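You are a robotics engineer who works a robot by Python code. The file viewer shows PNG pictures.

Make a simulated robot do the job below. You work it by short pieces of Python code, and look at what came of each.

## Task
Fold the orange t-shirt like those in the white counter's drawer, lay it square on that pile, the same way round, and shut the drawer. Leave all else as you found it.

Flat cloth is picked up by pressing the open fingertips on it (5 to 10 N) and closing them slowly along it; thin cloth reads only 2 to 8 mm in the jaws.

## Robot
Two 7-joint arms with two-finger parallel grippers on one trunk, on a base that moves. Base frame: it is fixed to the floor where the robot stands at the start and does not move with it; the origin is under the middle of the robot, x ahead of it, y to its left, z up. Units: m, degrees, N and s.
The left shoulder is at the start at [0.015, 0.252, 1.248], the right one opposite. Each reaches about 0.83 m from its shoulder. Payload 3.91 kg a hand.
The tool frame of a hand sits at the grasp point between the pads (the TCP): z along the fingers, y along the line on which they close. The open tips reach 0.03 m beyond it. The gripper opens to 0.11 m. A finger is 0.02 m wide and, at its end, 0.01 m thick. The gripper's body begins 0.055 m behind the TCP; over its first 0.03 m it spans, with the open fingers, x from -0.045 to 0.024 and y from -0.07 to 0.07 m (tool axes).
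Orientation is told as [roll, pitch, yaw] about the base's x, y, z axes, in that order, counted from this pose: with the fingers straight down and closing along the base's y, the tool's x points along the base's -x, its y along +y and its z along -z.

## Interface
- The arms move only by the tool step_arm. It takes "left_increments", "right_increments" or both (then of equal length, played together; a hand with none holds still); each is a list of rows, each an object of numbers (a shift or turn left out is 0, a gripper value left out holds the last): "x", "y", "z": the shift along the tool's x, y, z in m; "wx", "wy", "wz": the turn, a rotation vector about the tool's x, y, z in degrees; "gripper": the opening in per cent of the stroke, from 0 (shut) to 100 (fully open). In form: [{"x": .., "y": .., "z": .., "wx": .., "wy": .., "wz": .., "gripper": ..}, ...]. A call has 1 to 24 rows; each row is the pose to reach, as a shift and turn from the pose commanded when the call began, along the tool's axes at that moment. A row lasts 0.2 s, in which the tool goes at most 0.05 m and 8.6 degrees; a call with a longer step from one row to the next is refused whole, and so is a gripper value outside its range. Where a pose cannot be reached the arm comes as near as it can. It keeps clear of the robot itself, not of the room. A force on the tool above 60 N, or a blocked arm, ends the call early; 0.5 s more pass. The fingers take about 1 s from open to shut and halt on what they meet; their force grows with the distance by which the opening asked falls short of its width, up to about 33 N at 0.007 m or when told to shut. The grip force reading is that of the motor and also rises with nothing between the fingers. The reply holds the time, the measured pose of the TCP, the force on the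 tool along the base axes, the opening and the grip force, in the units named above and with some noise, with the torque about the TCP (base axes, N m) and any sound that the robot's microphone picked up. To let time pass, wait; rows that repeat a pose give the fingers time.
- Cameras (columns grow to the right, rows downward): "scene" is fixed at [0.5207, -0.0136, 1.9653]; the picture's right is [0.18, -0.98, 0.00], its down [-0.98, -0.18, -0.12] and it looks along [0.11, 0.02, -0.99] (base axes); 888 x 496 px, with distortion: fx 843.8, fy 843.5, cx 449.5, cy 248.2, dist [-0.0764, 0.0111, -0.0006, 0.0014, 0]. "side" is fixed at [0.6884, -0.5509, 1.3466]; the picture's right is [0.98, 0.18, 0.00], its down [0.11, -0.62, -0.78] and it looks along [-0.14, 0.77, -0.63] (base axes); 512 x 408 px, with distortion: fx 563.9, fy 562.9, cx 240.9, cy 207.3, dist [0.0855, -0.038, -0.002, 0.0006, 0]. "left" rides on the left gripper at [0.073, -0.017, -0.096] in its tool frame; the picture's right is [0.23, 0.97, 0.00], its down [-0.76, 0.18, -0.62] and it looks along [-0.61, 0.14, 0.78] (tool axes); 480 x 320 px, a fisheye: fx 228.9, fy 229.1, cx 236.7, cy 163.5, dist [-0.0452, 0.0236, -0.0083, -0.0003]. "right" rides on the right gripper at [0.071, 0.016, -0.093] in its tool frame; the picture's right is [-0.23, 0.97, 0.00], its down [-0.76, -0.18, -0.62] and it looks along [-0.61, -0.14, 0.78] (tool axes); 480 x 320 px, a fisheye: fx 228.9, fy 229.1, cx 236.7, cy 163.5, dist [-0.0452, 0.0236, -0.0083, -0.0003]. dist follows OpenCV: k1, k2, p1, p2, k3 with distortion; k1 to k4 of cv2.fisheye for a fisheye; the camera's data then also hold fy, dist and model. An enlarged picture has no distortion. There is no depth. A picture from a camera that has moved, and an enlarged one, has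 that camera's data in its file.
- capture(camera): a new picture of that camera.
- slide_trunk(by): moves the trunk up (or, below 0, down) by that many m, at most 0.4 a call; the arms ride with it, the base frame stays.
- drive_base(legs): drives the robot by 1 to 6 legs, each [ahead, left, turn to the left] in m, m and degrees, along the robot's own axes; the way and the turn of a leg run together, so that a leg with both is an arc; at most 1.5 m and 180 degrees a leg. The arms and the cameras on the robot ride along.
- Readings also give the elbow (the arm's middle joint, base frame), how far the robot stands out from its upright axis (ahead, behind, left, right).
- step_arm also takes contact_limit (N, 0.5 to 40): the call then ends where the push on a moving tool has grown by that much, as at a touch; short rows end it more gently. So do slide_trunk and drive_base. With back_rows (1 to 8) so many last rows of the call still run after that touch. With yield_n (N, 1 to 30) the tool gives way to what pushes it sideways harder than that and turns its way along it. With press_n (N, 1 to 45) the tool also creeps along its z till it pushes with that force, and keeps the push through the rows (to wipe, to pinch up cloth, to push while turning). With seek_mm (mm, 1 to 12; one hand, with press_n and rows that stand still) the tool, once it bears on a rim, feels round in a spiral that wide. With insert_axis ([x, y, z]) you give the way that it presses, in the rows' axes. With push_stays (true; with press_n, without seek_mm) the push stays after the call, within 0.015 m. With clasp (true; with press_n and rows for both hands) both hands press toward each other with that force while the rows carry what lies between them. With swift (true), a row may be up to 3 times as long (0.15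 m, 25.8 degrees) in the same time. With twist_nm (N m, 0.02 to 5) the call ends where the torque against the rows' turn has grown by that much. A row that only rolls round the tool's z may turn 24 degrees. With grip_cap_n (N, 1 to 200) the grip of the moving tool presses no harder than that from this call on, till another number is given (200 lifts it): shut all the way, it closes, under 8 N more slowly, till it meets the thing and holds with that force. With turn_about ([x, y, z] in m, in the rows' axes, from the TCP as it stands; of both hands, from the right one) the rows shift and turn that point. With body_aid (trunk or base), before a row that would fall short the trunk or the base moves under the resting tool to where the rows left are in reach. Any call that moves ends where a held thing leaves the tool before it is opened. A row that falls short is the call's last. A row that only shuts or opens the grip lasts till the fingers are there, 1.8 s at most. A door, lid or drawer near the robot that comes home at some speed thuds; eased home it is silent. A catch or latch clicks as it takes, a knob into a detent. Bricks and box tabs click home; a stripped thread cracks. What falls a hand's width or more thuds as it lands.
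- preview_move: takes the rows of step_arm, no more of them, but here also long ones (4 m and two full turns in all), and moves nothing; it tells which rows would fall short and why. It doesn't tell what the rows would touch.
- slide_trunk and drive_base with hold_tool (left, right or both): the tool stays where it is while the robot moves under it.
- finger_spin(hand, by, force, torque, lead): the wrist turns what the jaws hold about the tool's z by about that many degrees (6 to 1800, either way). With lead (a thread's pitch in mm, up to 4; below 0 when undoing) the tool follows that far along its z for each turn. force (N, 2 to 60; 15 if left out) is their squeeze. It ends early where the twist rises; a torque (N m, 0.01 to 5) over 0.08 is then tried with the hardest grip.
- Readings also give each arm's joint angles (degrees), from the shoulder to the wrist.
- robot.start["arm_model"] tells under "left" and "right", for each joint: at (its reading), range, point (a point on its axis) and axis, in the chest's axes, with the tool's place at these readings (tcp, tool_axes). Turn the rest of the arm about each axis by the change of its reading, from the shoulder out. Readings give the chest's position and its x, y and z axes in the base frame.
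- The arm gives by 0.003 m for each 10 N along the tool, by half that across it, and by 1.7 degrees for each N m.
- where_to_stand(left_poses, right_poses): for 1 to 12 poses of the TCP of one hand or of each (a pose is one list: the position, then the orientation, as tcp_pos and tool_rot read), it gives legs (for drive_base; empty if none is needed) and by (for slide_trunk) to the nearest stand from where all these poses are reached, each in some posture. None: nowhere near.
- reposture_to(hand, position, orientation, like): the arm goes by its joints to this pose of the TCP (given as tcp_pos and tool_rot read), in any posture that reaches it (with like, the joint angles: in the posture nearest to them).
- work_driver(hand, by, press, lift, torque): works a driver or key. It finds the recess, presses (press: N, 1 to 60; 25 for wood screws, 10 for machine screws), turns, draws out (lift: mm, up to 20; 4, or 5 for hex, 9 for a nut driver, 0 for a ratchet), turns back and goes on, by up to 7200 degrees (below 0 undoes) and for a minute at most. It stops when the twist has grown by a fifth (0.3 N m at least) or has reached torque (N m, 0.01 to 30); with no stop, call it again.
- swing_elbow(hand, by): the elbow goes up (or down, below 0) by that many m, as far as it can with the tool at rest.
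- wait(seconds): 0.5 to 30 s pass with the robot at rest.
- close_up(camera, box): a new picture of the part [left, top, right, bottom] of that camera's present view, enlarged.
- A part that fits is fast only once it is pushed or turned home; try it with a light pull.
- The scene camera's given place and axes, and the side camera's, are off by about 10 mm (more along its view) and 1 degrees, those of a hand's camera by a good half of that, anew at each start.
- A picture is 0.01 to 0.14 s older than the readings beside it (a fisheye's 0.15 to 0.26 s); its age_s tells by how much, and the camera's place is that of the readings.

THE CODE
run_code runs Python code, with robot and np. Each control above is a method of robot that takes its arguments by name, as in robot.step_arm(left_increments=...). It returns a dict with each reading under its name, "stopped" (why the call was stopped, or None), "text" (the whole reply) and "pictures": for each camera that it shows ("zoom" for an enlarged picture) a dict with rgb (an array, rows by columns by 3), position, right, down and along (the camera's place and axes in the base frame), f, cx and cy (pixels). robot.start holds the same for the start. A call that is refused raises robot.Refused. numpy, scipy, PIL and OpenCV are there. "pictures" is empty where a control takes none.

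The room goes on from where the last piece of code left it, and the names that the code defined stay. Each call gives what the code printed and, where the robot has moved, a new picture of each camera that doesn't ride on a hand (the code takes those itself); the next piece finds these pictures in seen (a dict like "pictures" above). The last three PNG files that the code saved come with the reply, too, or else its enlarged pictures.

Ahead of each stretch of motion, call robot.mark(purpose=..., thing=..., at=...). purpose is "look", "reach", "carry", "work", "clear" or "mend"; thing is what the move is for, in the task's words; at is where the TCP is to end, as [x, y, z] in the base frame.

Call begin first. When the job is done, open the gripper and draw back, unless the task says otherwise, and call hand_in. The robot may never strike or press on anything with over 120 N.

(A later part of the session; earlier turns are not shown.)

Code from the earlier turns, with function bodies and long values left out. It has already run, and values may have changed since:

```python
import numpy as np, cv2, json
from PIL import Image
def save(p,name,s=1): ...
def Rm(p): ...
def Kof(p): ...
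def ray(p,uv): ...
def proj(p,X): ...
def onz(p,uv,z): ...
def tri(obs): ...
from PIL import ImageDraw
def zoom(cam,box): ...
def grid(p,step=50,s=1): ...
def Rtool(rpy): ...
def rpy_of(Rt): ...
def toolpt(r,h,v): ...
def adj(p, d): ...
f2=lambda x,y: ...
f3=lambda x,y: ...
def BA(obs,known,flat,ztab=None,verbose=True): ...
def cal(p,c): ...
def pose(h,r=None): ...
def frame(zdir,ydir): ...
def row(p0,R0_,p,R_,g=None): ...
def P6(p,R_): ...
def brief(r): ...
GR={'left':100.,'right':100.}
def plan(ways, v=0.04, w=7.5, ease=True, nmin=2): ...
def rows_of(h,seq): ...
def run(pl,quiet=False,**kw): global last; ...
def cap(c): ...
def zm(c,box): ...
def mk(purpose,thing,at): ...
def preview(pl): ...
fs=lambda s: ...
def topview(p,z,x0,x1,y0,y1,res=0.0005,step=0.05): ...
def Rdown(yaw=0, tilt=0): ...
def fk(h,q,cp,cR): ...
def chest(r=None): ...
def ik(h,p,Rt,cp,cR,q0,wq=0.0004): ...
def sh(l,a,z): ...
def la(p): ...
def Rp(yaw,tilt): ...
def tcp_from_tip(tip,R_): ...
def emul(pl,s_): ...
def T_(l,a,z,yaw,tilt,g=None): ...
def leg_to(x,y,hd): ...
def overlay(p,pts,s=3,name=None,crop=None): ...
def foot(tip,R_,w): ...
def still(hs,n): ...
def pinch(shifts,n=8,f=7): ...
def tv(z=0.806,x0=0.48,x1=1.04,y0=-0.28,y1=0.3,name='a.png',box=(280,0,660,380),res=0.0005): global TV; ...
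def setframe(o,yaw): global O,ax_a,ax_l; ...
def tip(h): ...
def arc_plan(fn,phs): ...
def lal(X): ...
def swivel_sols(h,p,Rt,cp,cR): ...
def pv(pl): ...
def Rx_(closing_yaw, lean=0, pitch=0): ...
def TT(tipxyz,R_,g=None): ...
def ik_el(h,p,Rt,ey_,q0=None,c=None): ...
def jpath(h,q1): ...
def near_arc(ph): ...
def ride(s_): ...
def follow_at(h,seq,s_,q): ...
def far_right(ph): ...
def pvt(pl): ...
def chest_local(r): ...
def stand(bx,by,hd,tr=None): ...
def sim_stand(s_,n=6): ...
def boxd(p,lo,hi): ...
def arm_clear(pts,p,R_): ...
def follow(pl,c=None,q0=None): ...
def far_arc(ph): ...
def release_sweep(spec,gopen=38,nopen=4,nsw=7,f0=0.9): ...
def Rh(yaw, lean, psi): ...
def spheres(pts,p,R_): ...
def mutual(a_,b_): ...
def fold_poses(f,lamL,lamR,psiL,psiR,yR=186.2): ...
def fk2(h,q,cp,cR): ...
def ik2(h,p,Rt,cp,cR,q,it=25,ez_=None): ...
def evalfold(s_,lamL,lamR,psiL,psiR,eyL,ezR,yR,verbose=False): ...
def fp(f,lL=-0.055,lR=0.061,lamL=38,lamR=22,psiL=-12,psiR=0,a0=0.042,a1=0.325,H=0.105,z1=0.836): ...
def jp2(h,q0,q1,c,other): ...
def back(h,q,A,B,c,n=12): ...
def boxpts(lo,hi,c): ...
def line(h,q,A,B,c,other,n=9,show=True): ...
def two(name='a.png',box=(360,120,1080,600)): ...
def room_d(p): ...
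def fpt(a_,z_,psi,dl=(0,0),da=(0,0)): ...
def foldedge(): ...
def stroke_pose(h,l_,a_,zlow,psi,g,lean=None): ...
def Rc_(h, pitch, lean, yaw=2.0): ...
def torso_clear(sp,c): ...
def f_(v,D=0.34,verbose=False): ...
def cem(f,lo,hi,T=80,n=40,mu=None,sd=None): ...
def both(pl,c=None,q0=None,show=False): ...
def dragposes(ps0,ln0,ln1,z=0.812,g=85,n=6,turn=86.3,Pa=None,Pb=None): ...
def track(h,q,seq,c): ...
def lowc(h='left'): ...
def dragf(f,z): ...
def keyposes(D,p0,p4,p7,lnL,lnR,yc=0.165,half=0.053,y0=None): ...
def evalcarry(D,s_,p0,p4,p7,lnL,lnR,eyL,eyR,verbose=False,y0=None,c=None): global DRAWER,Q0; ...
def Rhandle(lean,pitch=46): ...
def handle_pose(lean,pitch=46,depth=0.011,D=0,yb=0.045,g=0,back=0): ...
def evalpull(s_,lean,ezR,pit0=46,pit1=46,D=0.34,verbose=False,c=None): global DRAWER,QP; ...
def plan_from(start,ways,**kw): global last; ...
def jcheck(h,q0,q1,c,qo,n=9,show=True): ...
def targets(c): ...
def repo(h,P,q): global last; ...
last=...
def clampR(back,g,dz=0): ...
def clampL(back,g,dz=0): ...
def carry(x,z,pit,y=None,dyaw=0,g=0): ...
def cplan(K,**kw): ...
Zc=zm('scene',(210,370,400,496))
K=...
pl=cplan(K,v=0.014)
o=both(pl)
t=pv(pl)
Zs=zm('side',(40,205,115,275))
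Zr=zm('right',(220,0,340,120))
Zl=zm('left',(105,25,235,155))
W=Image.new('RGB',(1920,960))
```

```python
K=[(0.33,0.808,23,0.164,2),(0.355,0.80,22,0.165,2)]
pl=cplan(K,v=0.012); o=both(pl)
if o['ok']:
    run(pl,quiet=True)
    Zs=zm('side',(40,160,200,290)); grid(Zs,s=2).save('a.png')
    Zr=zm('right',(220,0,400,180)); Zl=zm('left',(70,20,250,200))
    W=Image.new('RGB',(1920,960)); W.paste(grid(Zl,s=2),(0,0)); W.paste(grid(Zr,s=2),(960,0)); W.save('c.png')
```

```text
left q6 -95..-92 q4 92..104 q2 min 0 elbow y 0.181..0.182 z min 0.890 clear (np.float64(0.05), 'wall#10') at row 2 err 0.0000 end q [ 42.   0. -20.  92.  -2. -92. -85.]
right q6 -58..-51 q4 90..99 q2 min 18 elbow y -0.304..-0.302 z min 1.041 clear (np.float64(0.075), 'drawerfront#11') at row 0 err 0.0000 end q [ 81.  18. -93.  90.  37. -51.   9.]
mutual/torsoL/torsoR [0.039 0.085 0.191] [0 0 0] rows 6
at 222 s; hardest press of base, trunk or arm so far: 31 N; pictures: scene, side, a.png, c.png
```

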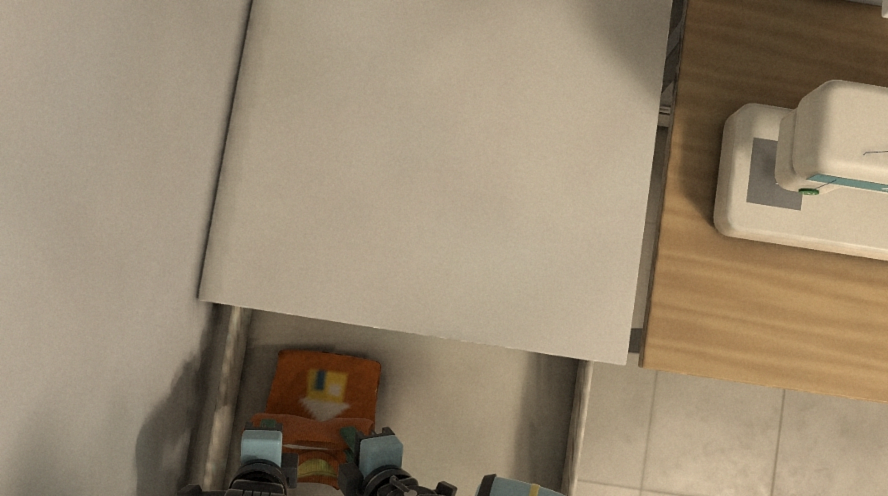

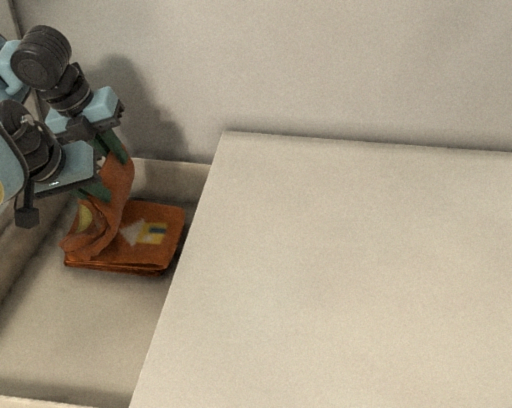

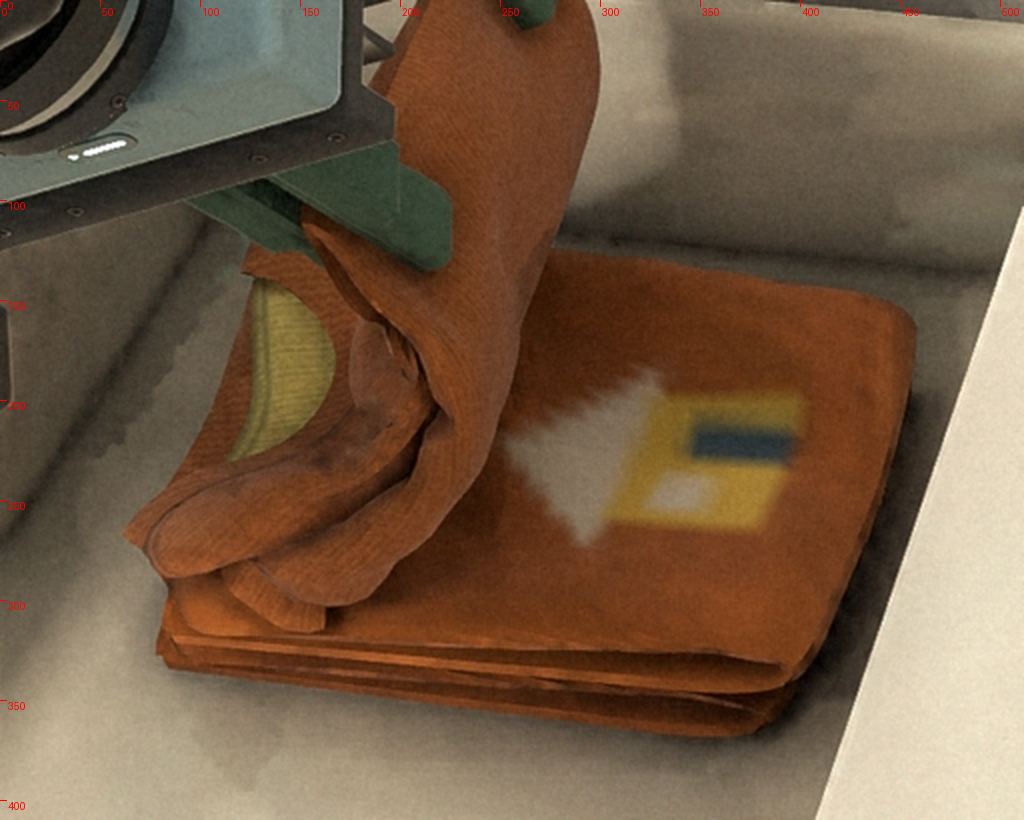

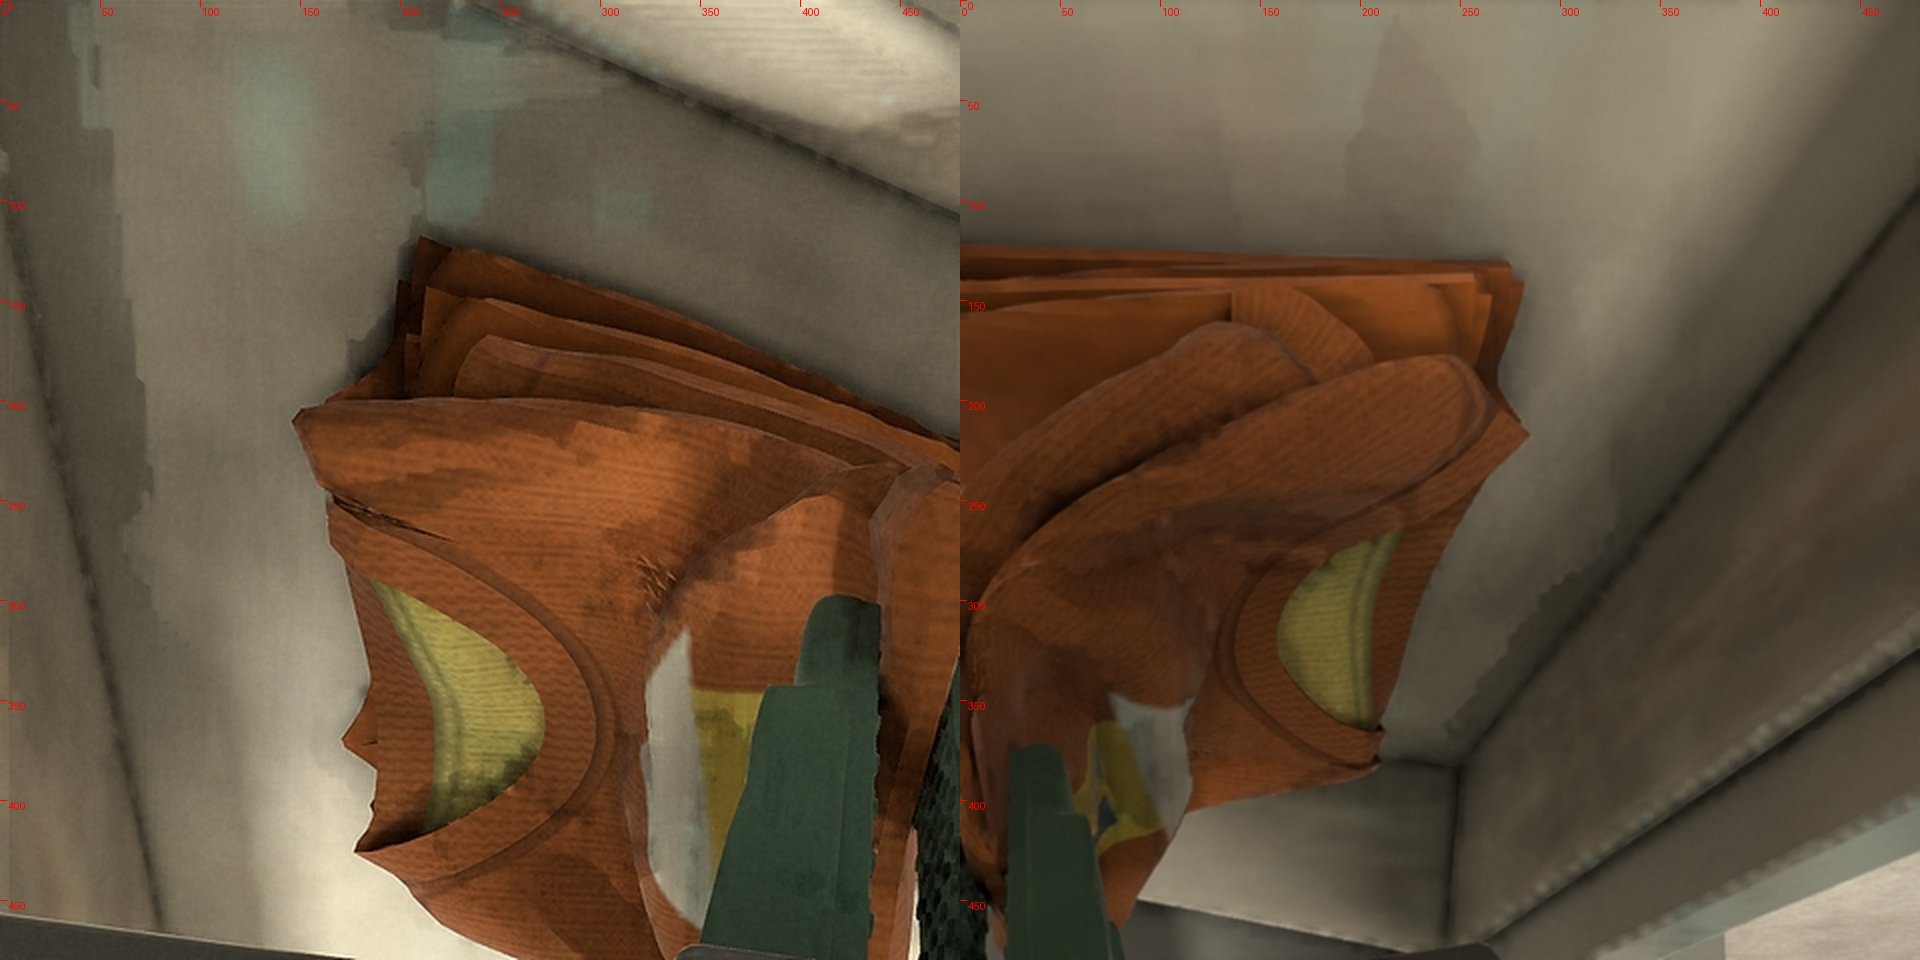

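```python
print('right tip',tri([(Zs,(62,266)),(Zr,(284,217)),(Zl,(178,425))]))
print('left tip',tri([(Zs,(121,137)),(Zr,(211,365)),(Zl,(165,270))]))
print('left shoulder',tri([(Zr,(209,382)),(Zl,(147,208))]))
print('right shoulder',tri([(Zs,(80,286)),(Zr,(255,180))]))
print('neck low pt',tri([(Zs,(167,180)),(Zr,(159,317)),(Zl,(272,357))]))
print('dog ear',tri([(Zs,(162,315)),(Zr,(136,145))]))
print('pile right tip in left cam',onz(Zl,(171,370),0.682).round(3))
```

```text
right tip (array([0.2648, 0.1068, 0.6907]), array([0.0027, 0.0024, 0.0008]))
left tip (array([0.2649, 0.1978, 0.7102]), array([0.0027, 0.0024, 0.0007]))
left shoulder (array([0.2591, 0.2204, 0.7114]), array([0.0005, 0.0005]))
right shoulder (array([0.2801, 0.0977, 0.6844]), array([0.0008, 0.0008]))
neck low pt (array([0.3066, 0.1621, 0.7102]), array([0.0015, 0.0015, 0.0005]))
dog ear (array([0.3328, 0.0843, 0.6856]), array([0.0017, 0.0017]))
pile right tip in left cam [0.261 0.135 0.682]
at 222 s; hardest press of base, trunk or arm so far: 31 N; pictures: none, as the robot has not moved
```

```python
K=[(0.379,0.77,19,0.167,2),(0.398,0.745,16,0.168,2),(0.412,0.728,14,0.169,2)]
pl=cplan(K,v=0.014); o=both(pl); t=pv(pl); print(t)
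if o['ok'] and t=='ok':
    run(pl)
    Zs=zm('side',(40,160,200,290)); grid(Zs,s=2).save('a.png')
    Zr=zm('right',(160,30,400,230)); Zl=zm('left',(50,20,290,220))
    W=Image.new('RGB',(1920,960)); W.paste(grid(Zl,s=2),(0,0)); W.paste(grid(Zr,s=2),(960,0)); W.save('c.png')
```

```text
left q6 -91..-79 q4 56..90 q2 min -5 elbow y 0.176..0.182 z min 0.910 clear (np.float64(0.046), 'wall#10') at row 7 err 0.0000 end q [ 56.  -5. -21.  56.  -1. -79. -85.]
right q6 -50..-36 q4 62..89 q2 min 11 elbow y -0.299..-0.265 z min 1.037 clear (np.float64(0.046), 'counter#12') at row 7 err 0.0000 end q [ 79.  11. -94.  62.  62. -36. -16.]
mutual/torsoL/torsoR [0.039 0.097 0.174] [0 0 7] rows 8
ok
t=226.7 stopped=None
 left: p=[0.4012, 0.2162, 0.7558] rot=[13.9, 8.4, -83.7] F=[-0.1, -0.3, 0.7] w=0.0083 gf=15.0 q=[56.2, -5.1, -21.2, 55.4, -0.9, -78.9, -84.6] el=[0.0511, 0.1772, 0.9571]
 right: p=[0.412, 0.1016, 0.7543] rot=[-16.2, -29.3, 102.1] F=[-0.8, 0.1, 0.0] w=0.0076 gf=22.9 q=[80.2, 11.0, -95.8, 62.0, 62.9, -34.7, -16.3] el=[0.292, -0.264, 1.041]
 base=[-0.1211, -0.1182, 21.0] out=[0.65, 0.28, 0.31, 0.36] chest=[-0.0989, -0.1073, 1.2101] trunk=[-0.46, 0.055]
 left joints allow a turn about the tool's z of: [110.0, -90.0] | right joints allow a turn about the tool's z of: [230.0, -170.0] | hardest press of base, trunk or arm so far: 31 N | stops so far: 3
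at 227 s; hardest press of base, trunk or arm so far: 31 N; pictures: scene, side, a.png, c.png
```

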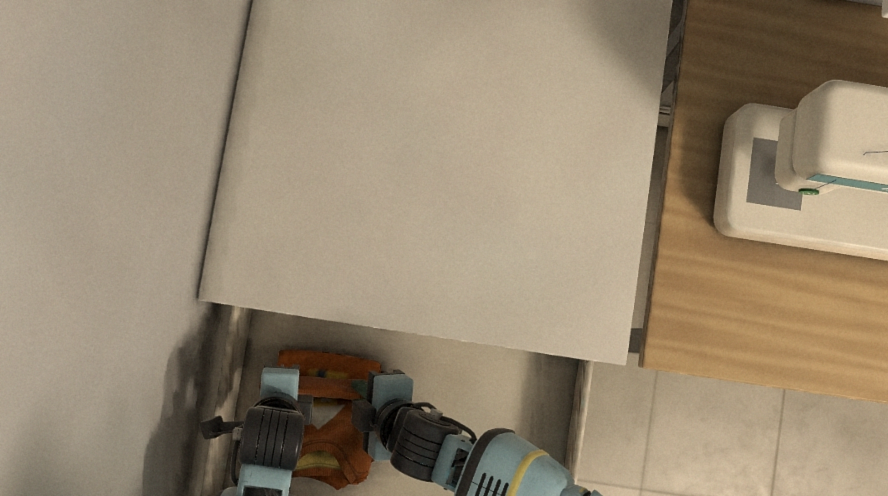

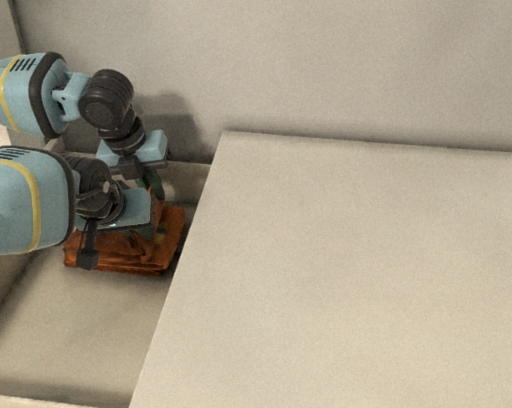

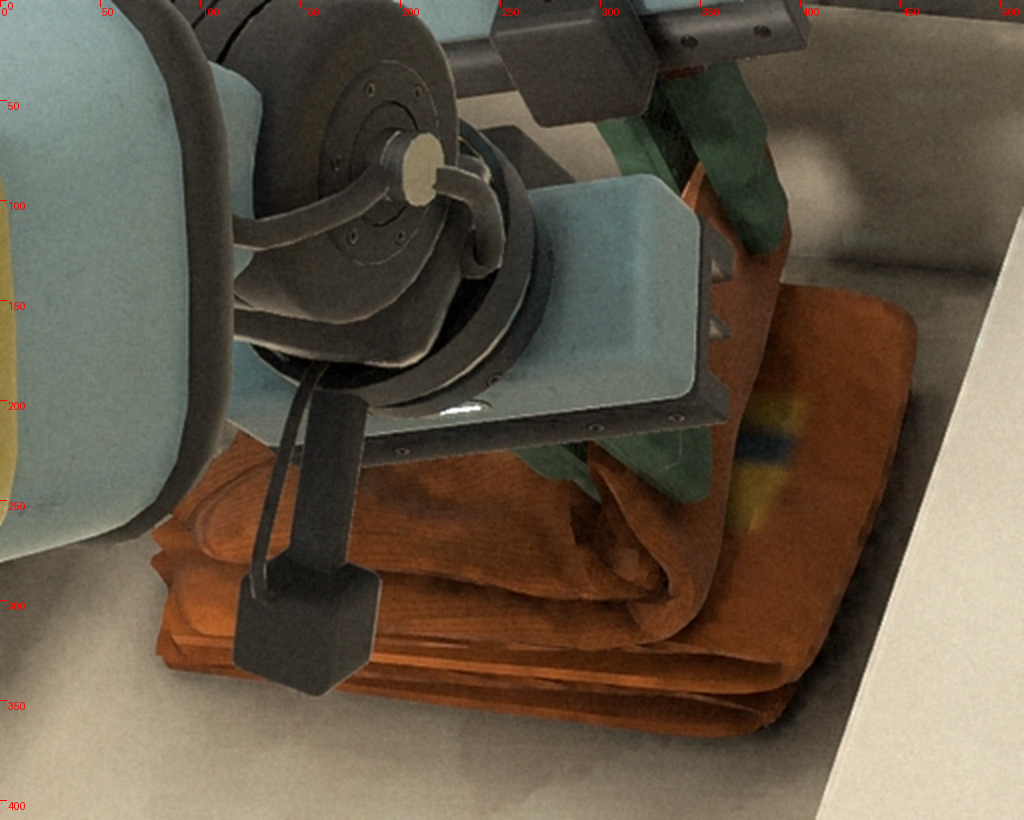

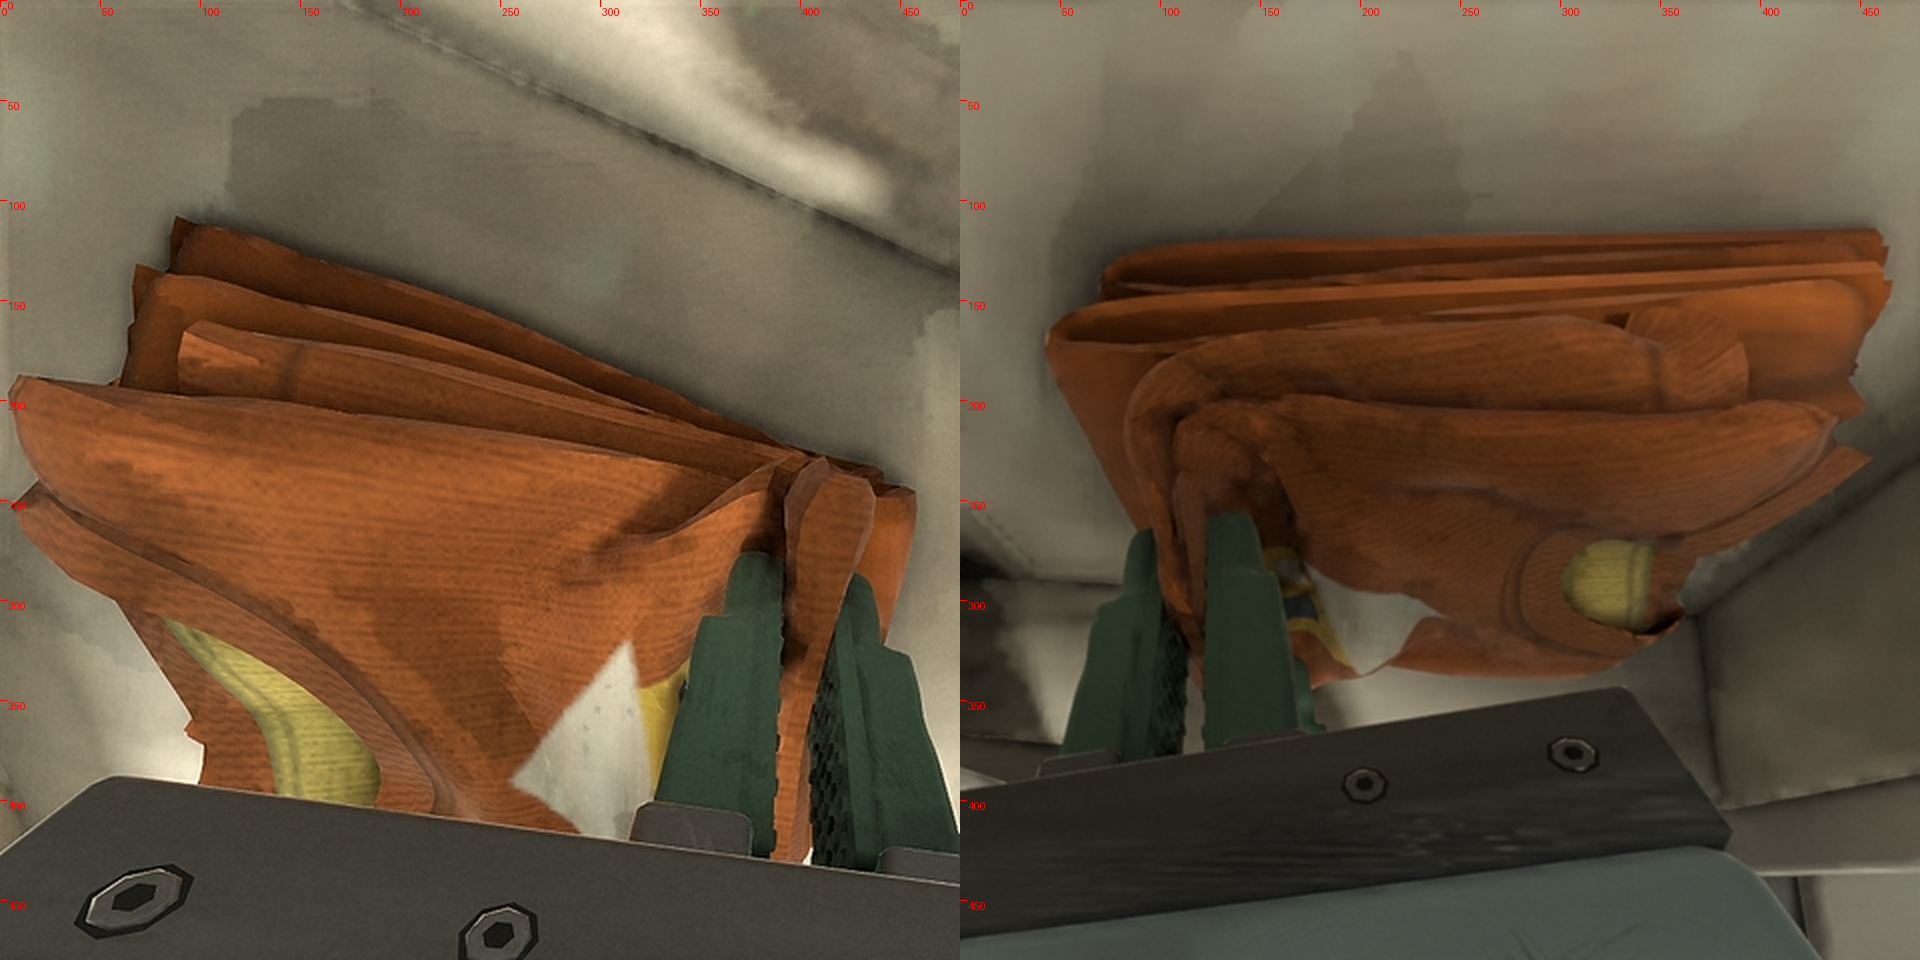

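```python
Zc=zm('scene',(250,330,420,496)); grid(Zc,s=2).save('b.png')
print('right tip',tri([(Zs,(85,258)),(Zr,(456,229))]),'left tip',tri([(Zr,(360,304)),(Zl,(5,256))]))
print('pile right tip',tri([(Zs,(76,267)),(Zr,(453,201))]))
print('neck low',tri([(Zr,(301,293)),(Zl,(190,390))]),'roof apex',tri([(Zr,(250,312)),(Zl,(256,390))]))
```

```text
right tip (array([0.295 , 0.0853, 0.7188]), array([0.001, 0.001])) left tip (array([0.2642, 0.2015, 0.697 ]), array([0.0016, 0.0016]))
pile right tip (array([0.2719, 0.111 , 0.6851]), array([0.0006, 0.0006]))
neck low (array([0.322 , 0.1535, 0.714 ]), array([0.0005, 0.0005])) roof apex (array([0.3493, 0.1629, 0.7234]), array([0.0026, 0.0026]))
at 227 s; hardest press of base, trunk or arm so far: 31 N; pictures: b.png
```

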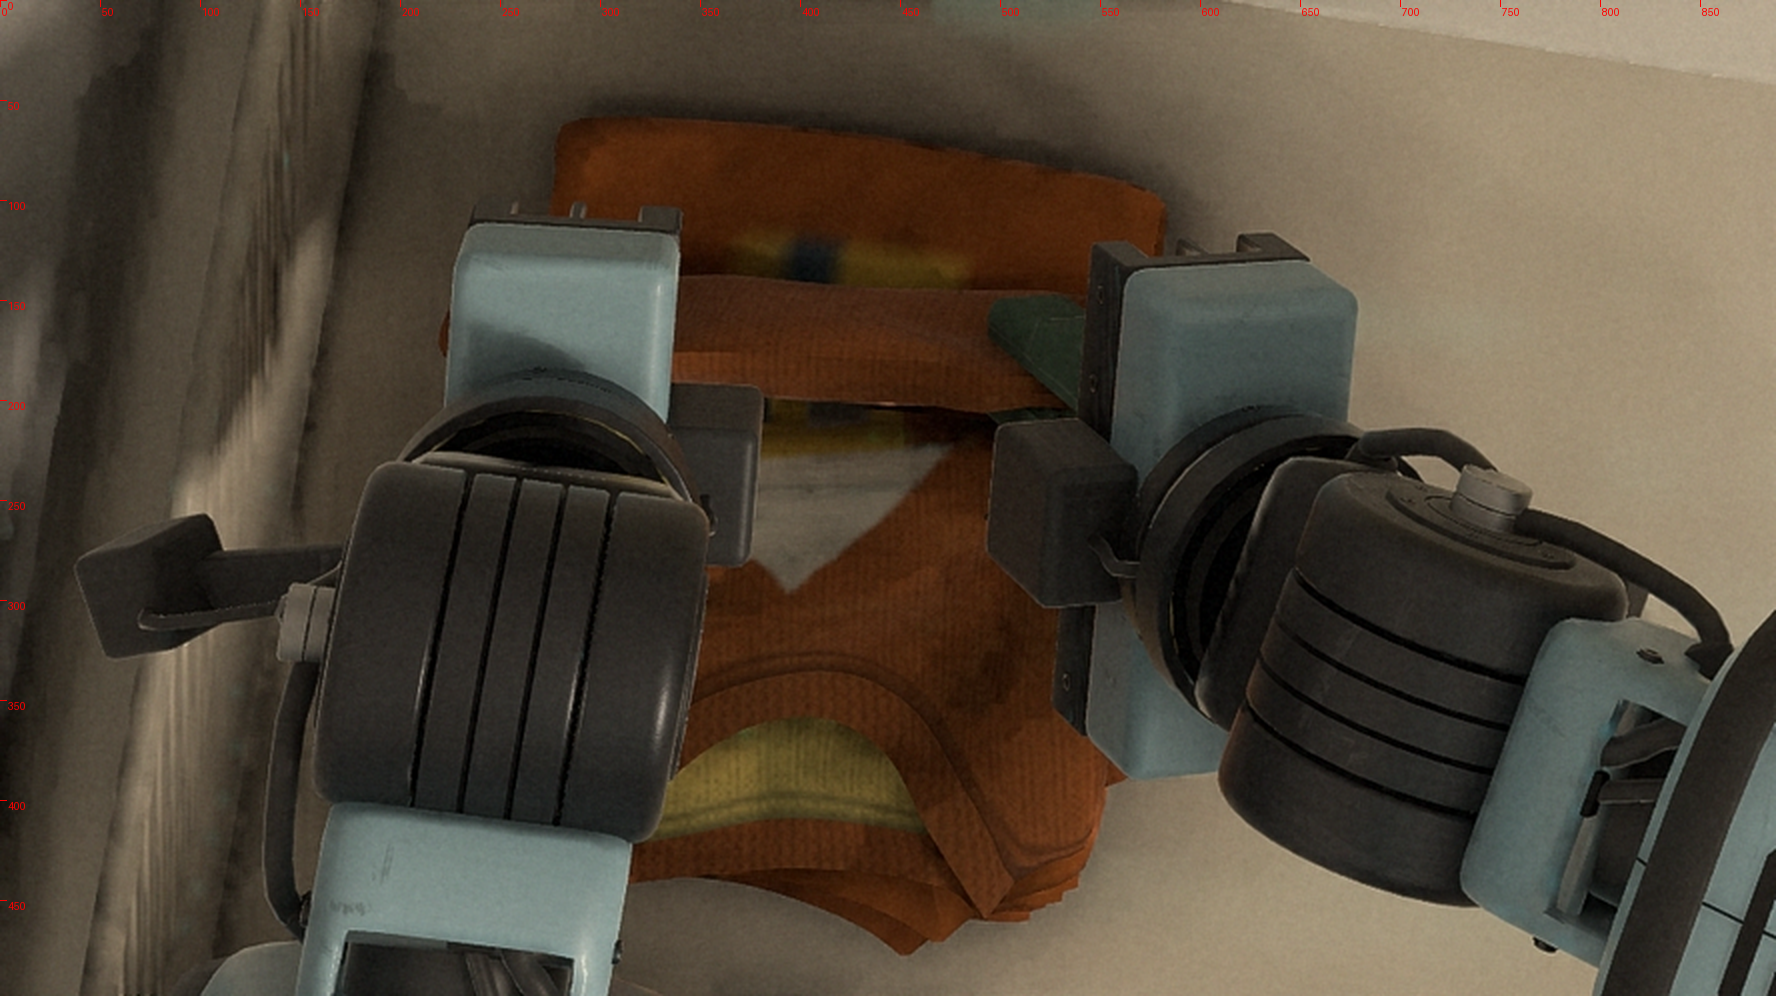

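```python
dx_=np.array([np.cos(np.radians(4)),np.sin(np.radians(4)),0])
def relpose(h,o,pit,g):
    # o: tip centre of the near finger's inner face
    R_=Rc_(h,pit,8.7 if h=='left' else 30,yaw=4); yv=R_[:,1]*np.sign(R_[0,1]); return TT(o+yv*g*0.0011/2,R_,g)
O_={}
for h in ('left','right'):
    R_=pose(h)[1]; yv=R_[:,1]*np.sign(R_[0,1]); O_[h]=tip(h)-yv*last[h+'_grip_width']/2; print(h,O_[h].round(4))
pl={h:[relpose(h,O_[h]+dx_*0.001*i+[0,0,0.0008*i],14+0.4*i,g) for i,g in enumerate((12,22,32,42,50,52),1)] for h in ('left','right')}
o=both(pl); t=pv(pl); print(t)
if o['ok'] and t=='ok':
    mk('clear','orange t-shirt (let go on the pile)',pl['left'][-1][0]); run(pl,grip_cap_n=200)
    GR['left']=GR['right']=52
    Zs=zm('side',(60,160,220,290)); grid(Zs,s=2).save('a.png')
    Zr=zm('right',(140,30,380,230)); Zl=zm('left',(100,20,340,220))
    W=Image.new('RGB',(1920,960)); W.paste(grid(Zl,s=2),(0,0)); W.paste(grid(Zr,s=2),(960,0)); W.save('c.png')
```

```text
left [0.4039 0.2209 0.726 ]
right [0.4136 0.1169 0.7283]
left q6 -78..-74 q4 48..55 q2 min -7 elbow y 0.175..0.177 z min 0.958 clear (np.float64(0.045), 'wall#10') at row 4 err 0.0000 end q [ 61.  -7. -21.  48.  -1. -74. -84.]
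right q6 -35..-34 q4 57..61 q2 min 10 elbow y -0.262..-0.256 z min 1.042 clear (np.float64(0.03), 'counter#12') at row 4 err 0.0000 end q [ 82.  10. -95.  57.  66. -34. -21.]
mutual/torsoL/torsoR [0.04  0.113 0.172] [5 0 4] rows 6
ok
t=228.5 stopped=None
 left: p=[0.4293, 0.2181, 0.7671] rot=[16.8, 8.2, -83.7] F=[0.0, 0.0, 0.3] w=0.0583 gf=0.1 q=[60.7, -6.4, -20.9, 48.8, -0.5, -74.1, -84.6] el=[0.0699, 0.1761, 0.976]
 right: p=[0.4403, 0.1041, 0.7662] rot=[-18.5, -28.7, 103.3] F=[-0.8, 0.2, -0.2] w=0.0576 gf=0.1 q=[81.5, 9.7, -94.6, 57.2, 66.3, -34.6, -22.2] el=[0.2931, -0.255, 1.0478]
 base=[-0.1211, -0.1182, 21.0] out=[0.68, 0.28, 0.31, 0.35] chest=[-0.0989, -0.1073, 1.2101] trunk=[-0.46, 0.055]
 left joints allow a turn about the tool's z of: [100.0, -100.0] | right joints allow a turn about the tool's z of: [230.0, -160.0] | hardest press of base, trunk or arm so far: 31 N | stops so far: 3
at 229 s; hardest press of base, trunk or arm so far: 31 N; pictures: scene, side, a.png, c.png
```

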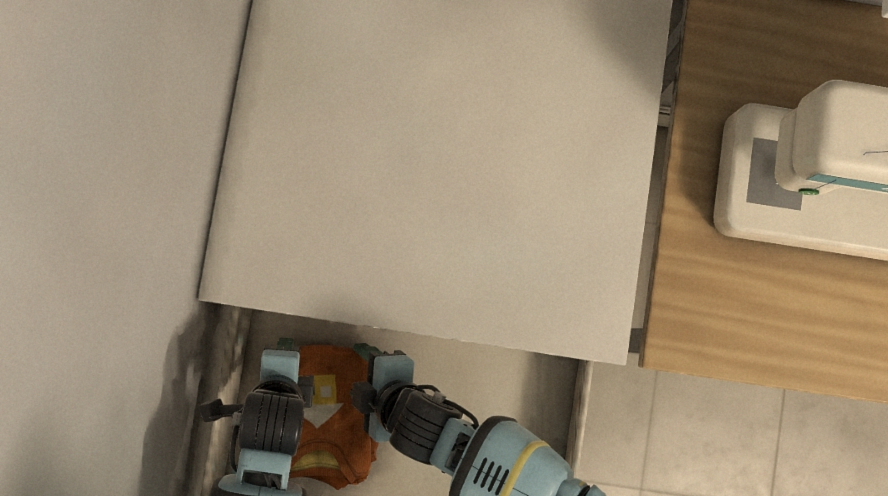

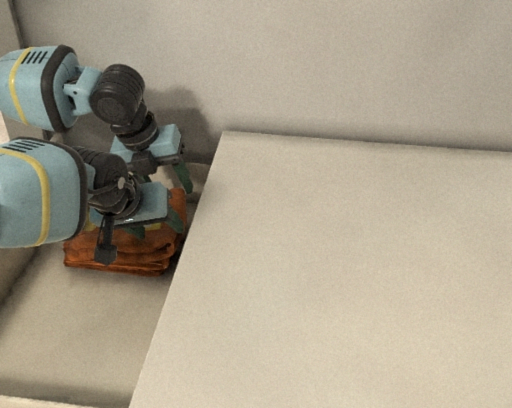

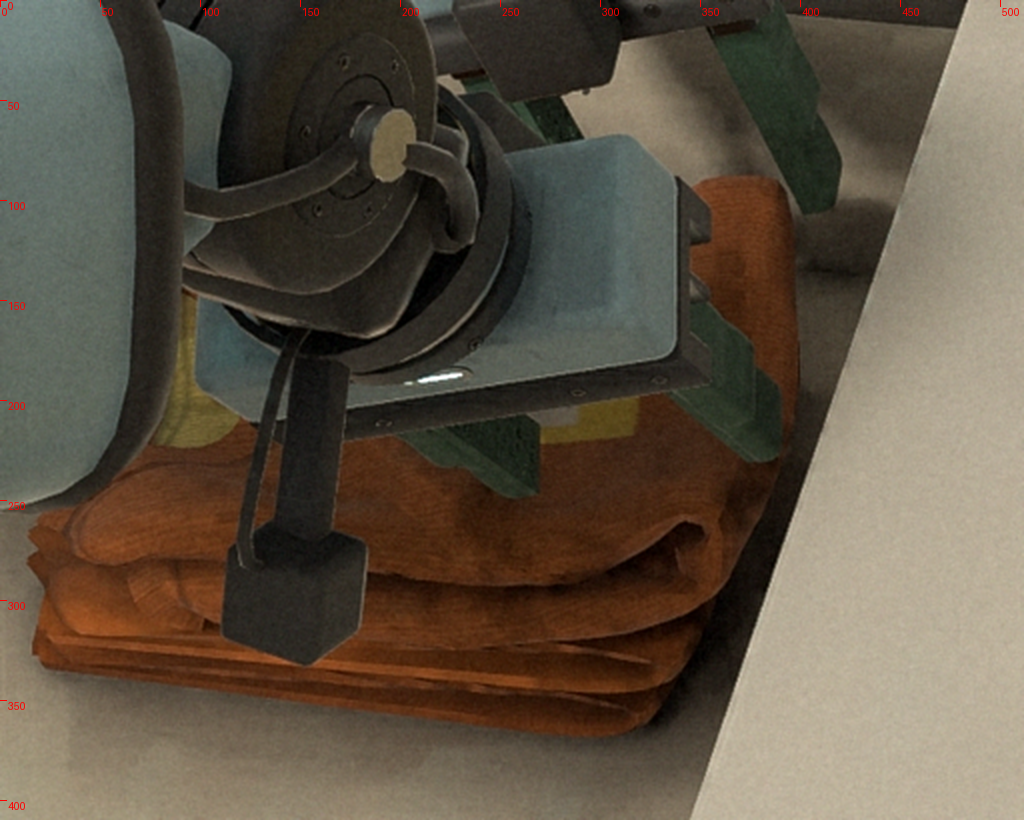

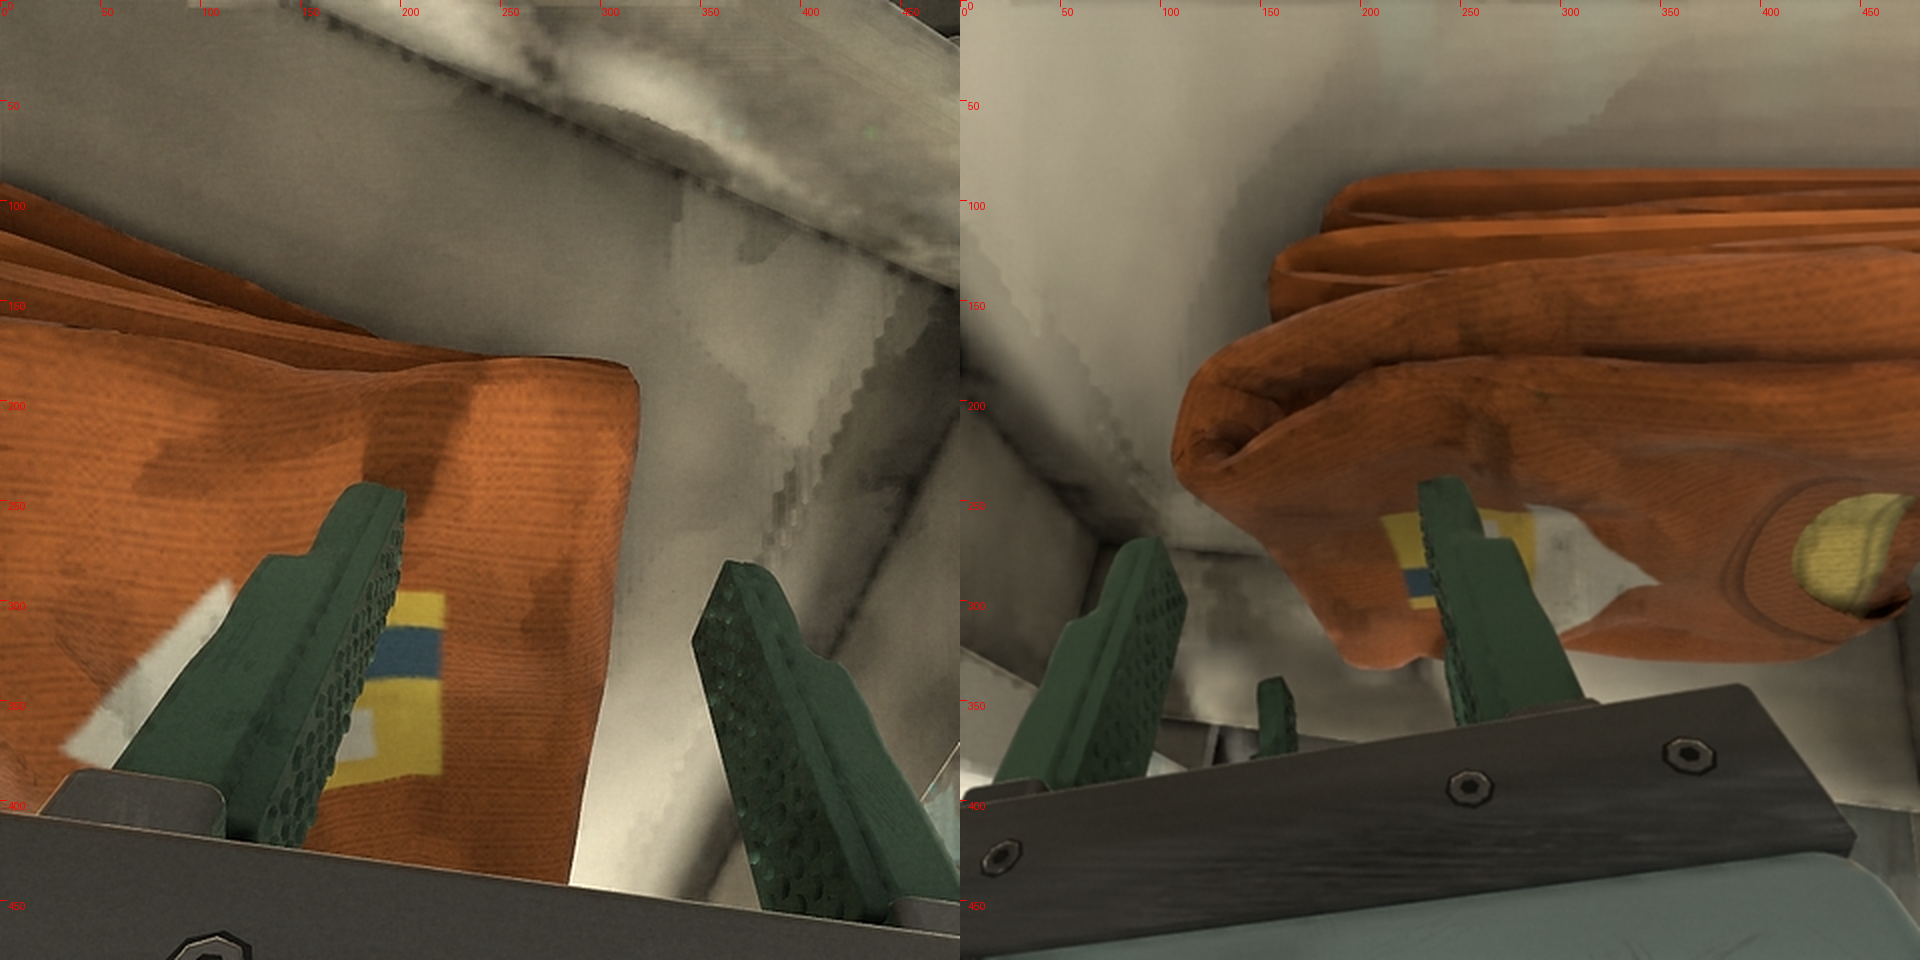

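```python
print('right fold corner top',tri([(Zs,(343,260)),(Zr,(131,236))]),'hole',tri([(Zs,(344,276)),(Zr,(137,218))]),'outer',tri([(Zs,(364,278)),(Zr,(107,222))]))
print('left fold corner',tri([(Zs,(386,91)),(Zl,(314,184)),(Zr,(197,332))]))
print('right mid top',tri([(Zs,(270,290)),(Zr,(230,182))]))
Zc=zm('scene',(250,330,420,496)); grid(Zc,s=2).save('b.png')
```

```text
right fold corner top (array([0.463 , 0.1042, 0.7304]), array([0.0027, 0.0027])) hole (array([0.4627, 0.1046, 0.7197]), array([0.0035, 0.0035])) outer (array([0.4747, 0.1011, 0.7245]), array([0.0042, 0.0042]))
left fold corner (array([0.4454, 0.2604, 0.7219]), array([0.0023, 0.0005, 0.0021]))
right mid top (array([0.4228, 0.1004, 0.7039]), array([0.0013, 0.0013]))
at 229 s; hardest press of base, trunk or arm so far: 31 N; pictures: b.png
```

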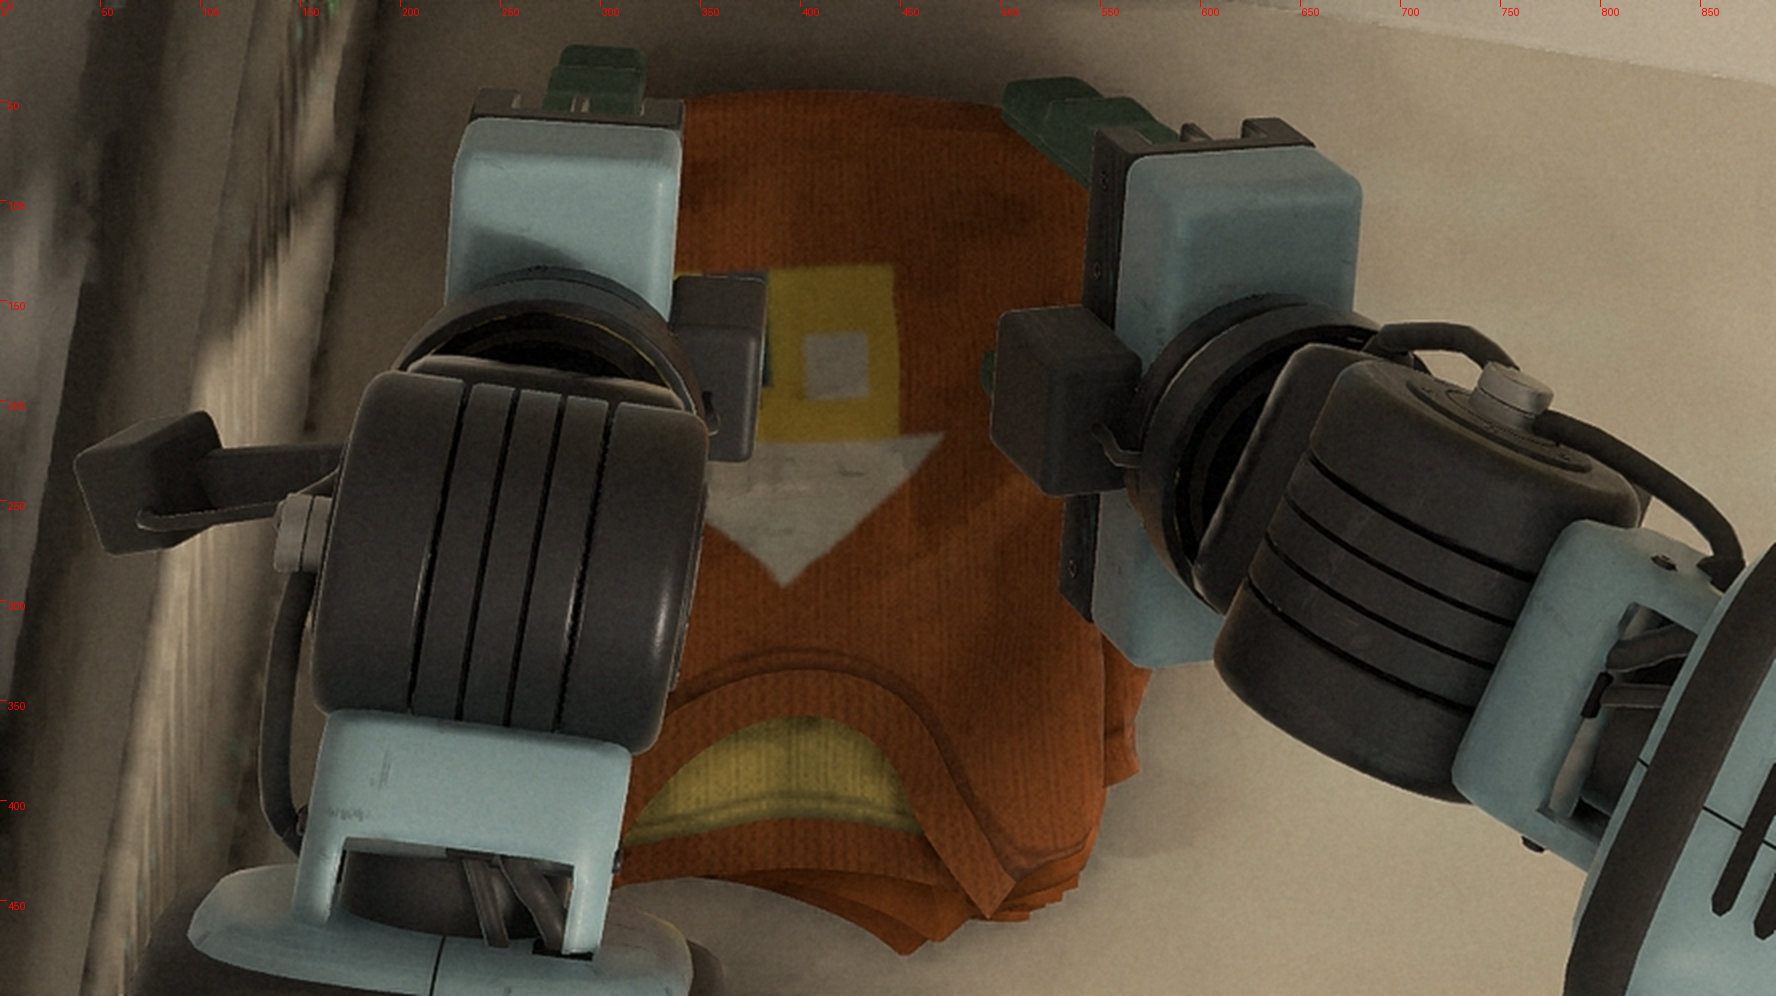

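```python
PILE=[(0.449,0.243),(0.461,0.168),(0.4585,0.0895),(0.375,0.081),(0.294,0.077),(0.2685,0.1124),(0.276,0.16),(0.265,0.206),(0.288,0.251),(0.375,0.252)]
def tvp(P,z,res=0.0004,x0=0.22,x1=0.5,y0=0.03,y1=0.31):
    im=topview(P,z,x0,x1,y0,y1,res=res); d=ImageDraw.Draw(im); pts=[((y1-y)/res,(x1-x)/res) for x,y in PILE]; d.line(pts+pts[:1],fill=(0,255,255),width=1); return im
L=zm('left',(0,0,330,220)); Rr=zm('right',(140,20,460,233))
ims=[tvp(cap('left'),0.708),tvp(cap('right'),0.705)]
W=Image.new('RGB',(1400,700)); W.paste(ims[0],(0,0)); W.paste(ims[1],(700,0)); W.save('a.png')
tvp(Zc,0.708).save('b.png')
two('c.png',box=(0,0,1440,960)); Image.open('c.png').resize((1920,640)).save('c.png')
```

```text
at 229 s; hardest press of base, trunk or arm so far: 31 N; pictures: a.png, b.png, c.png
```

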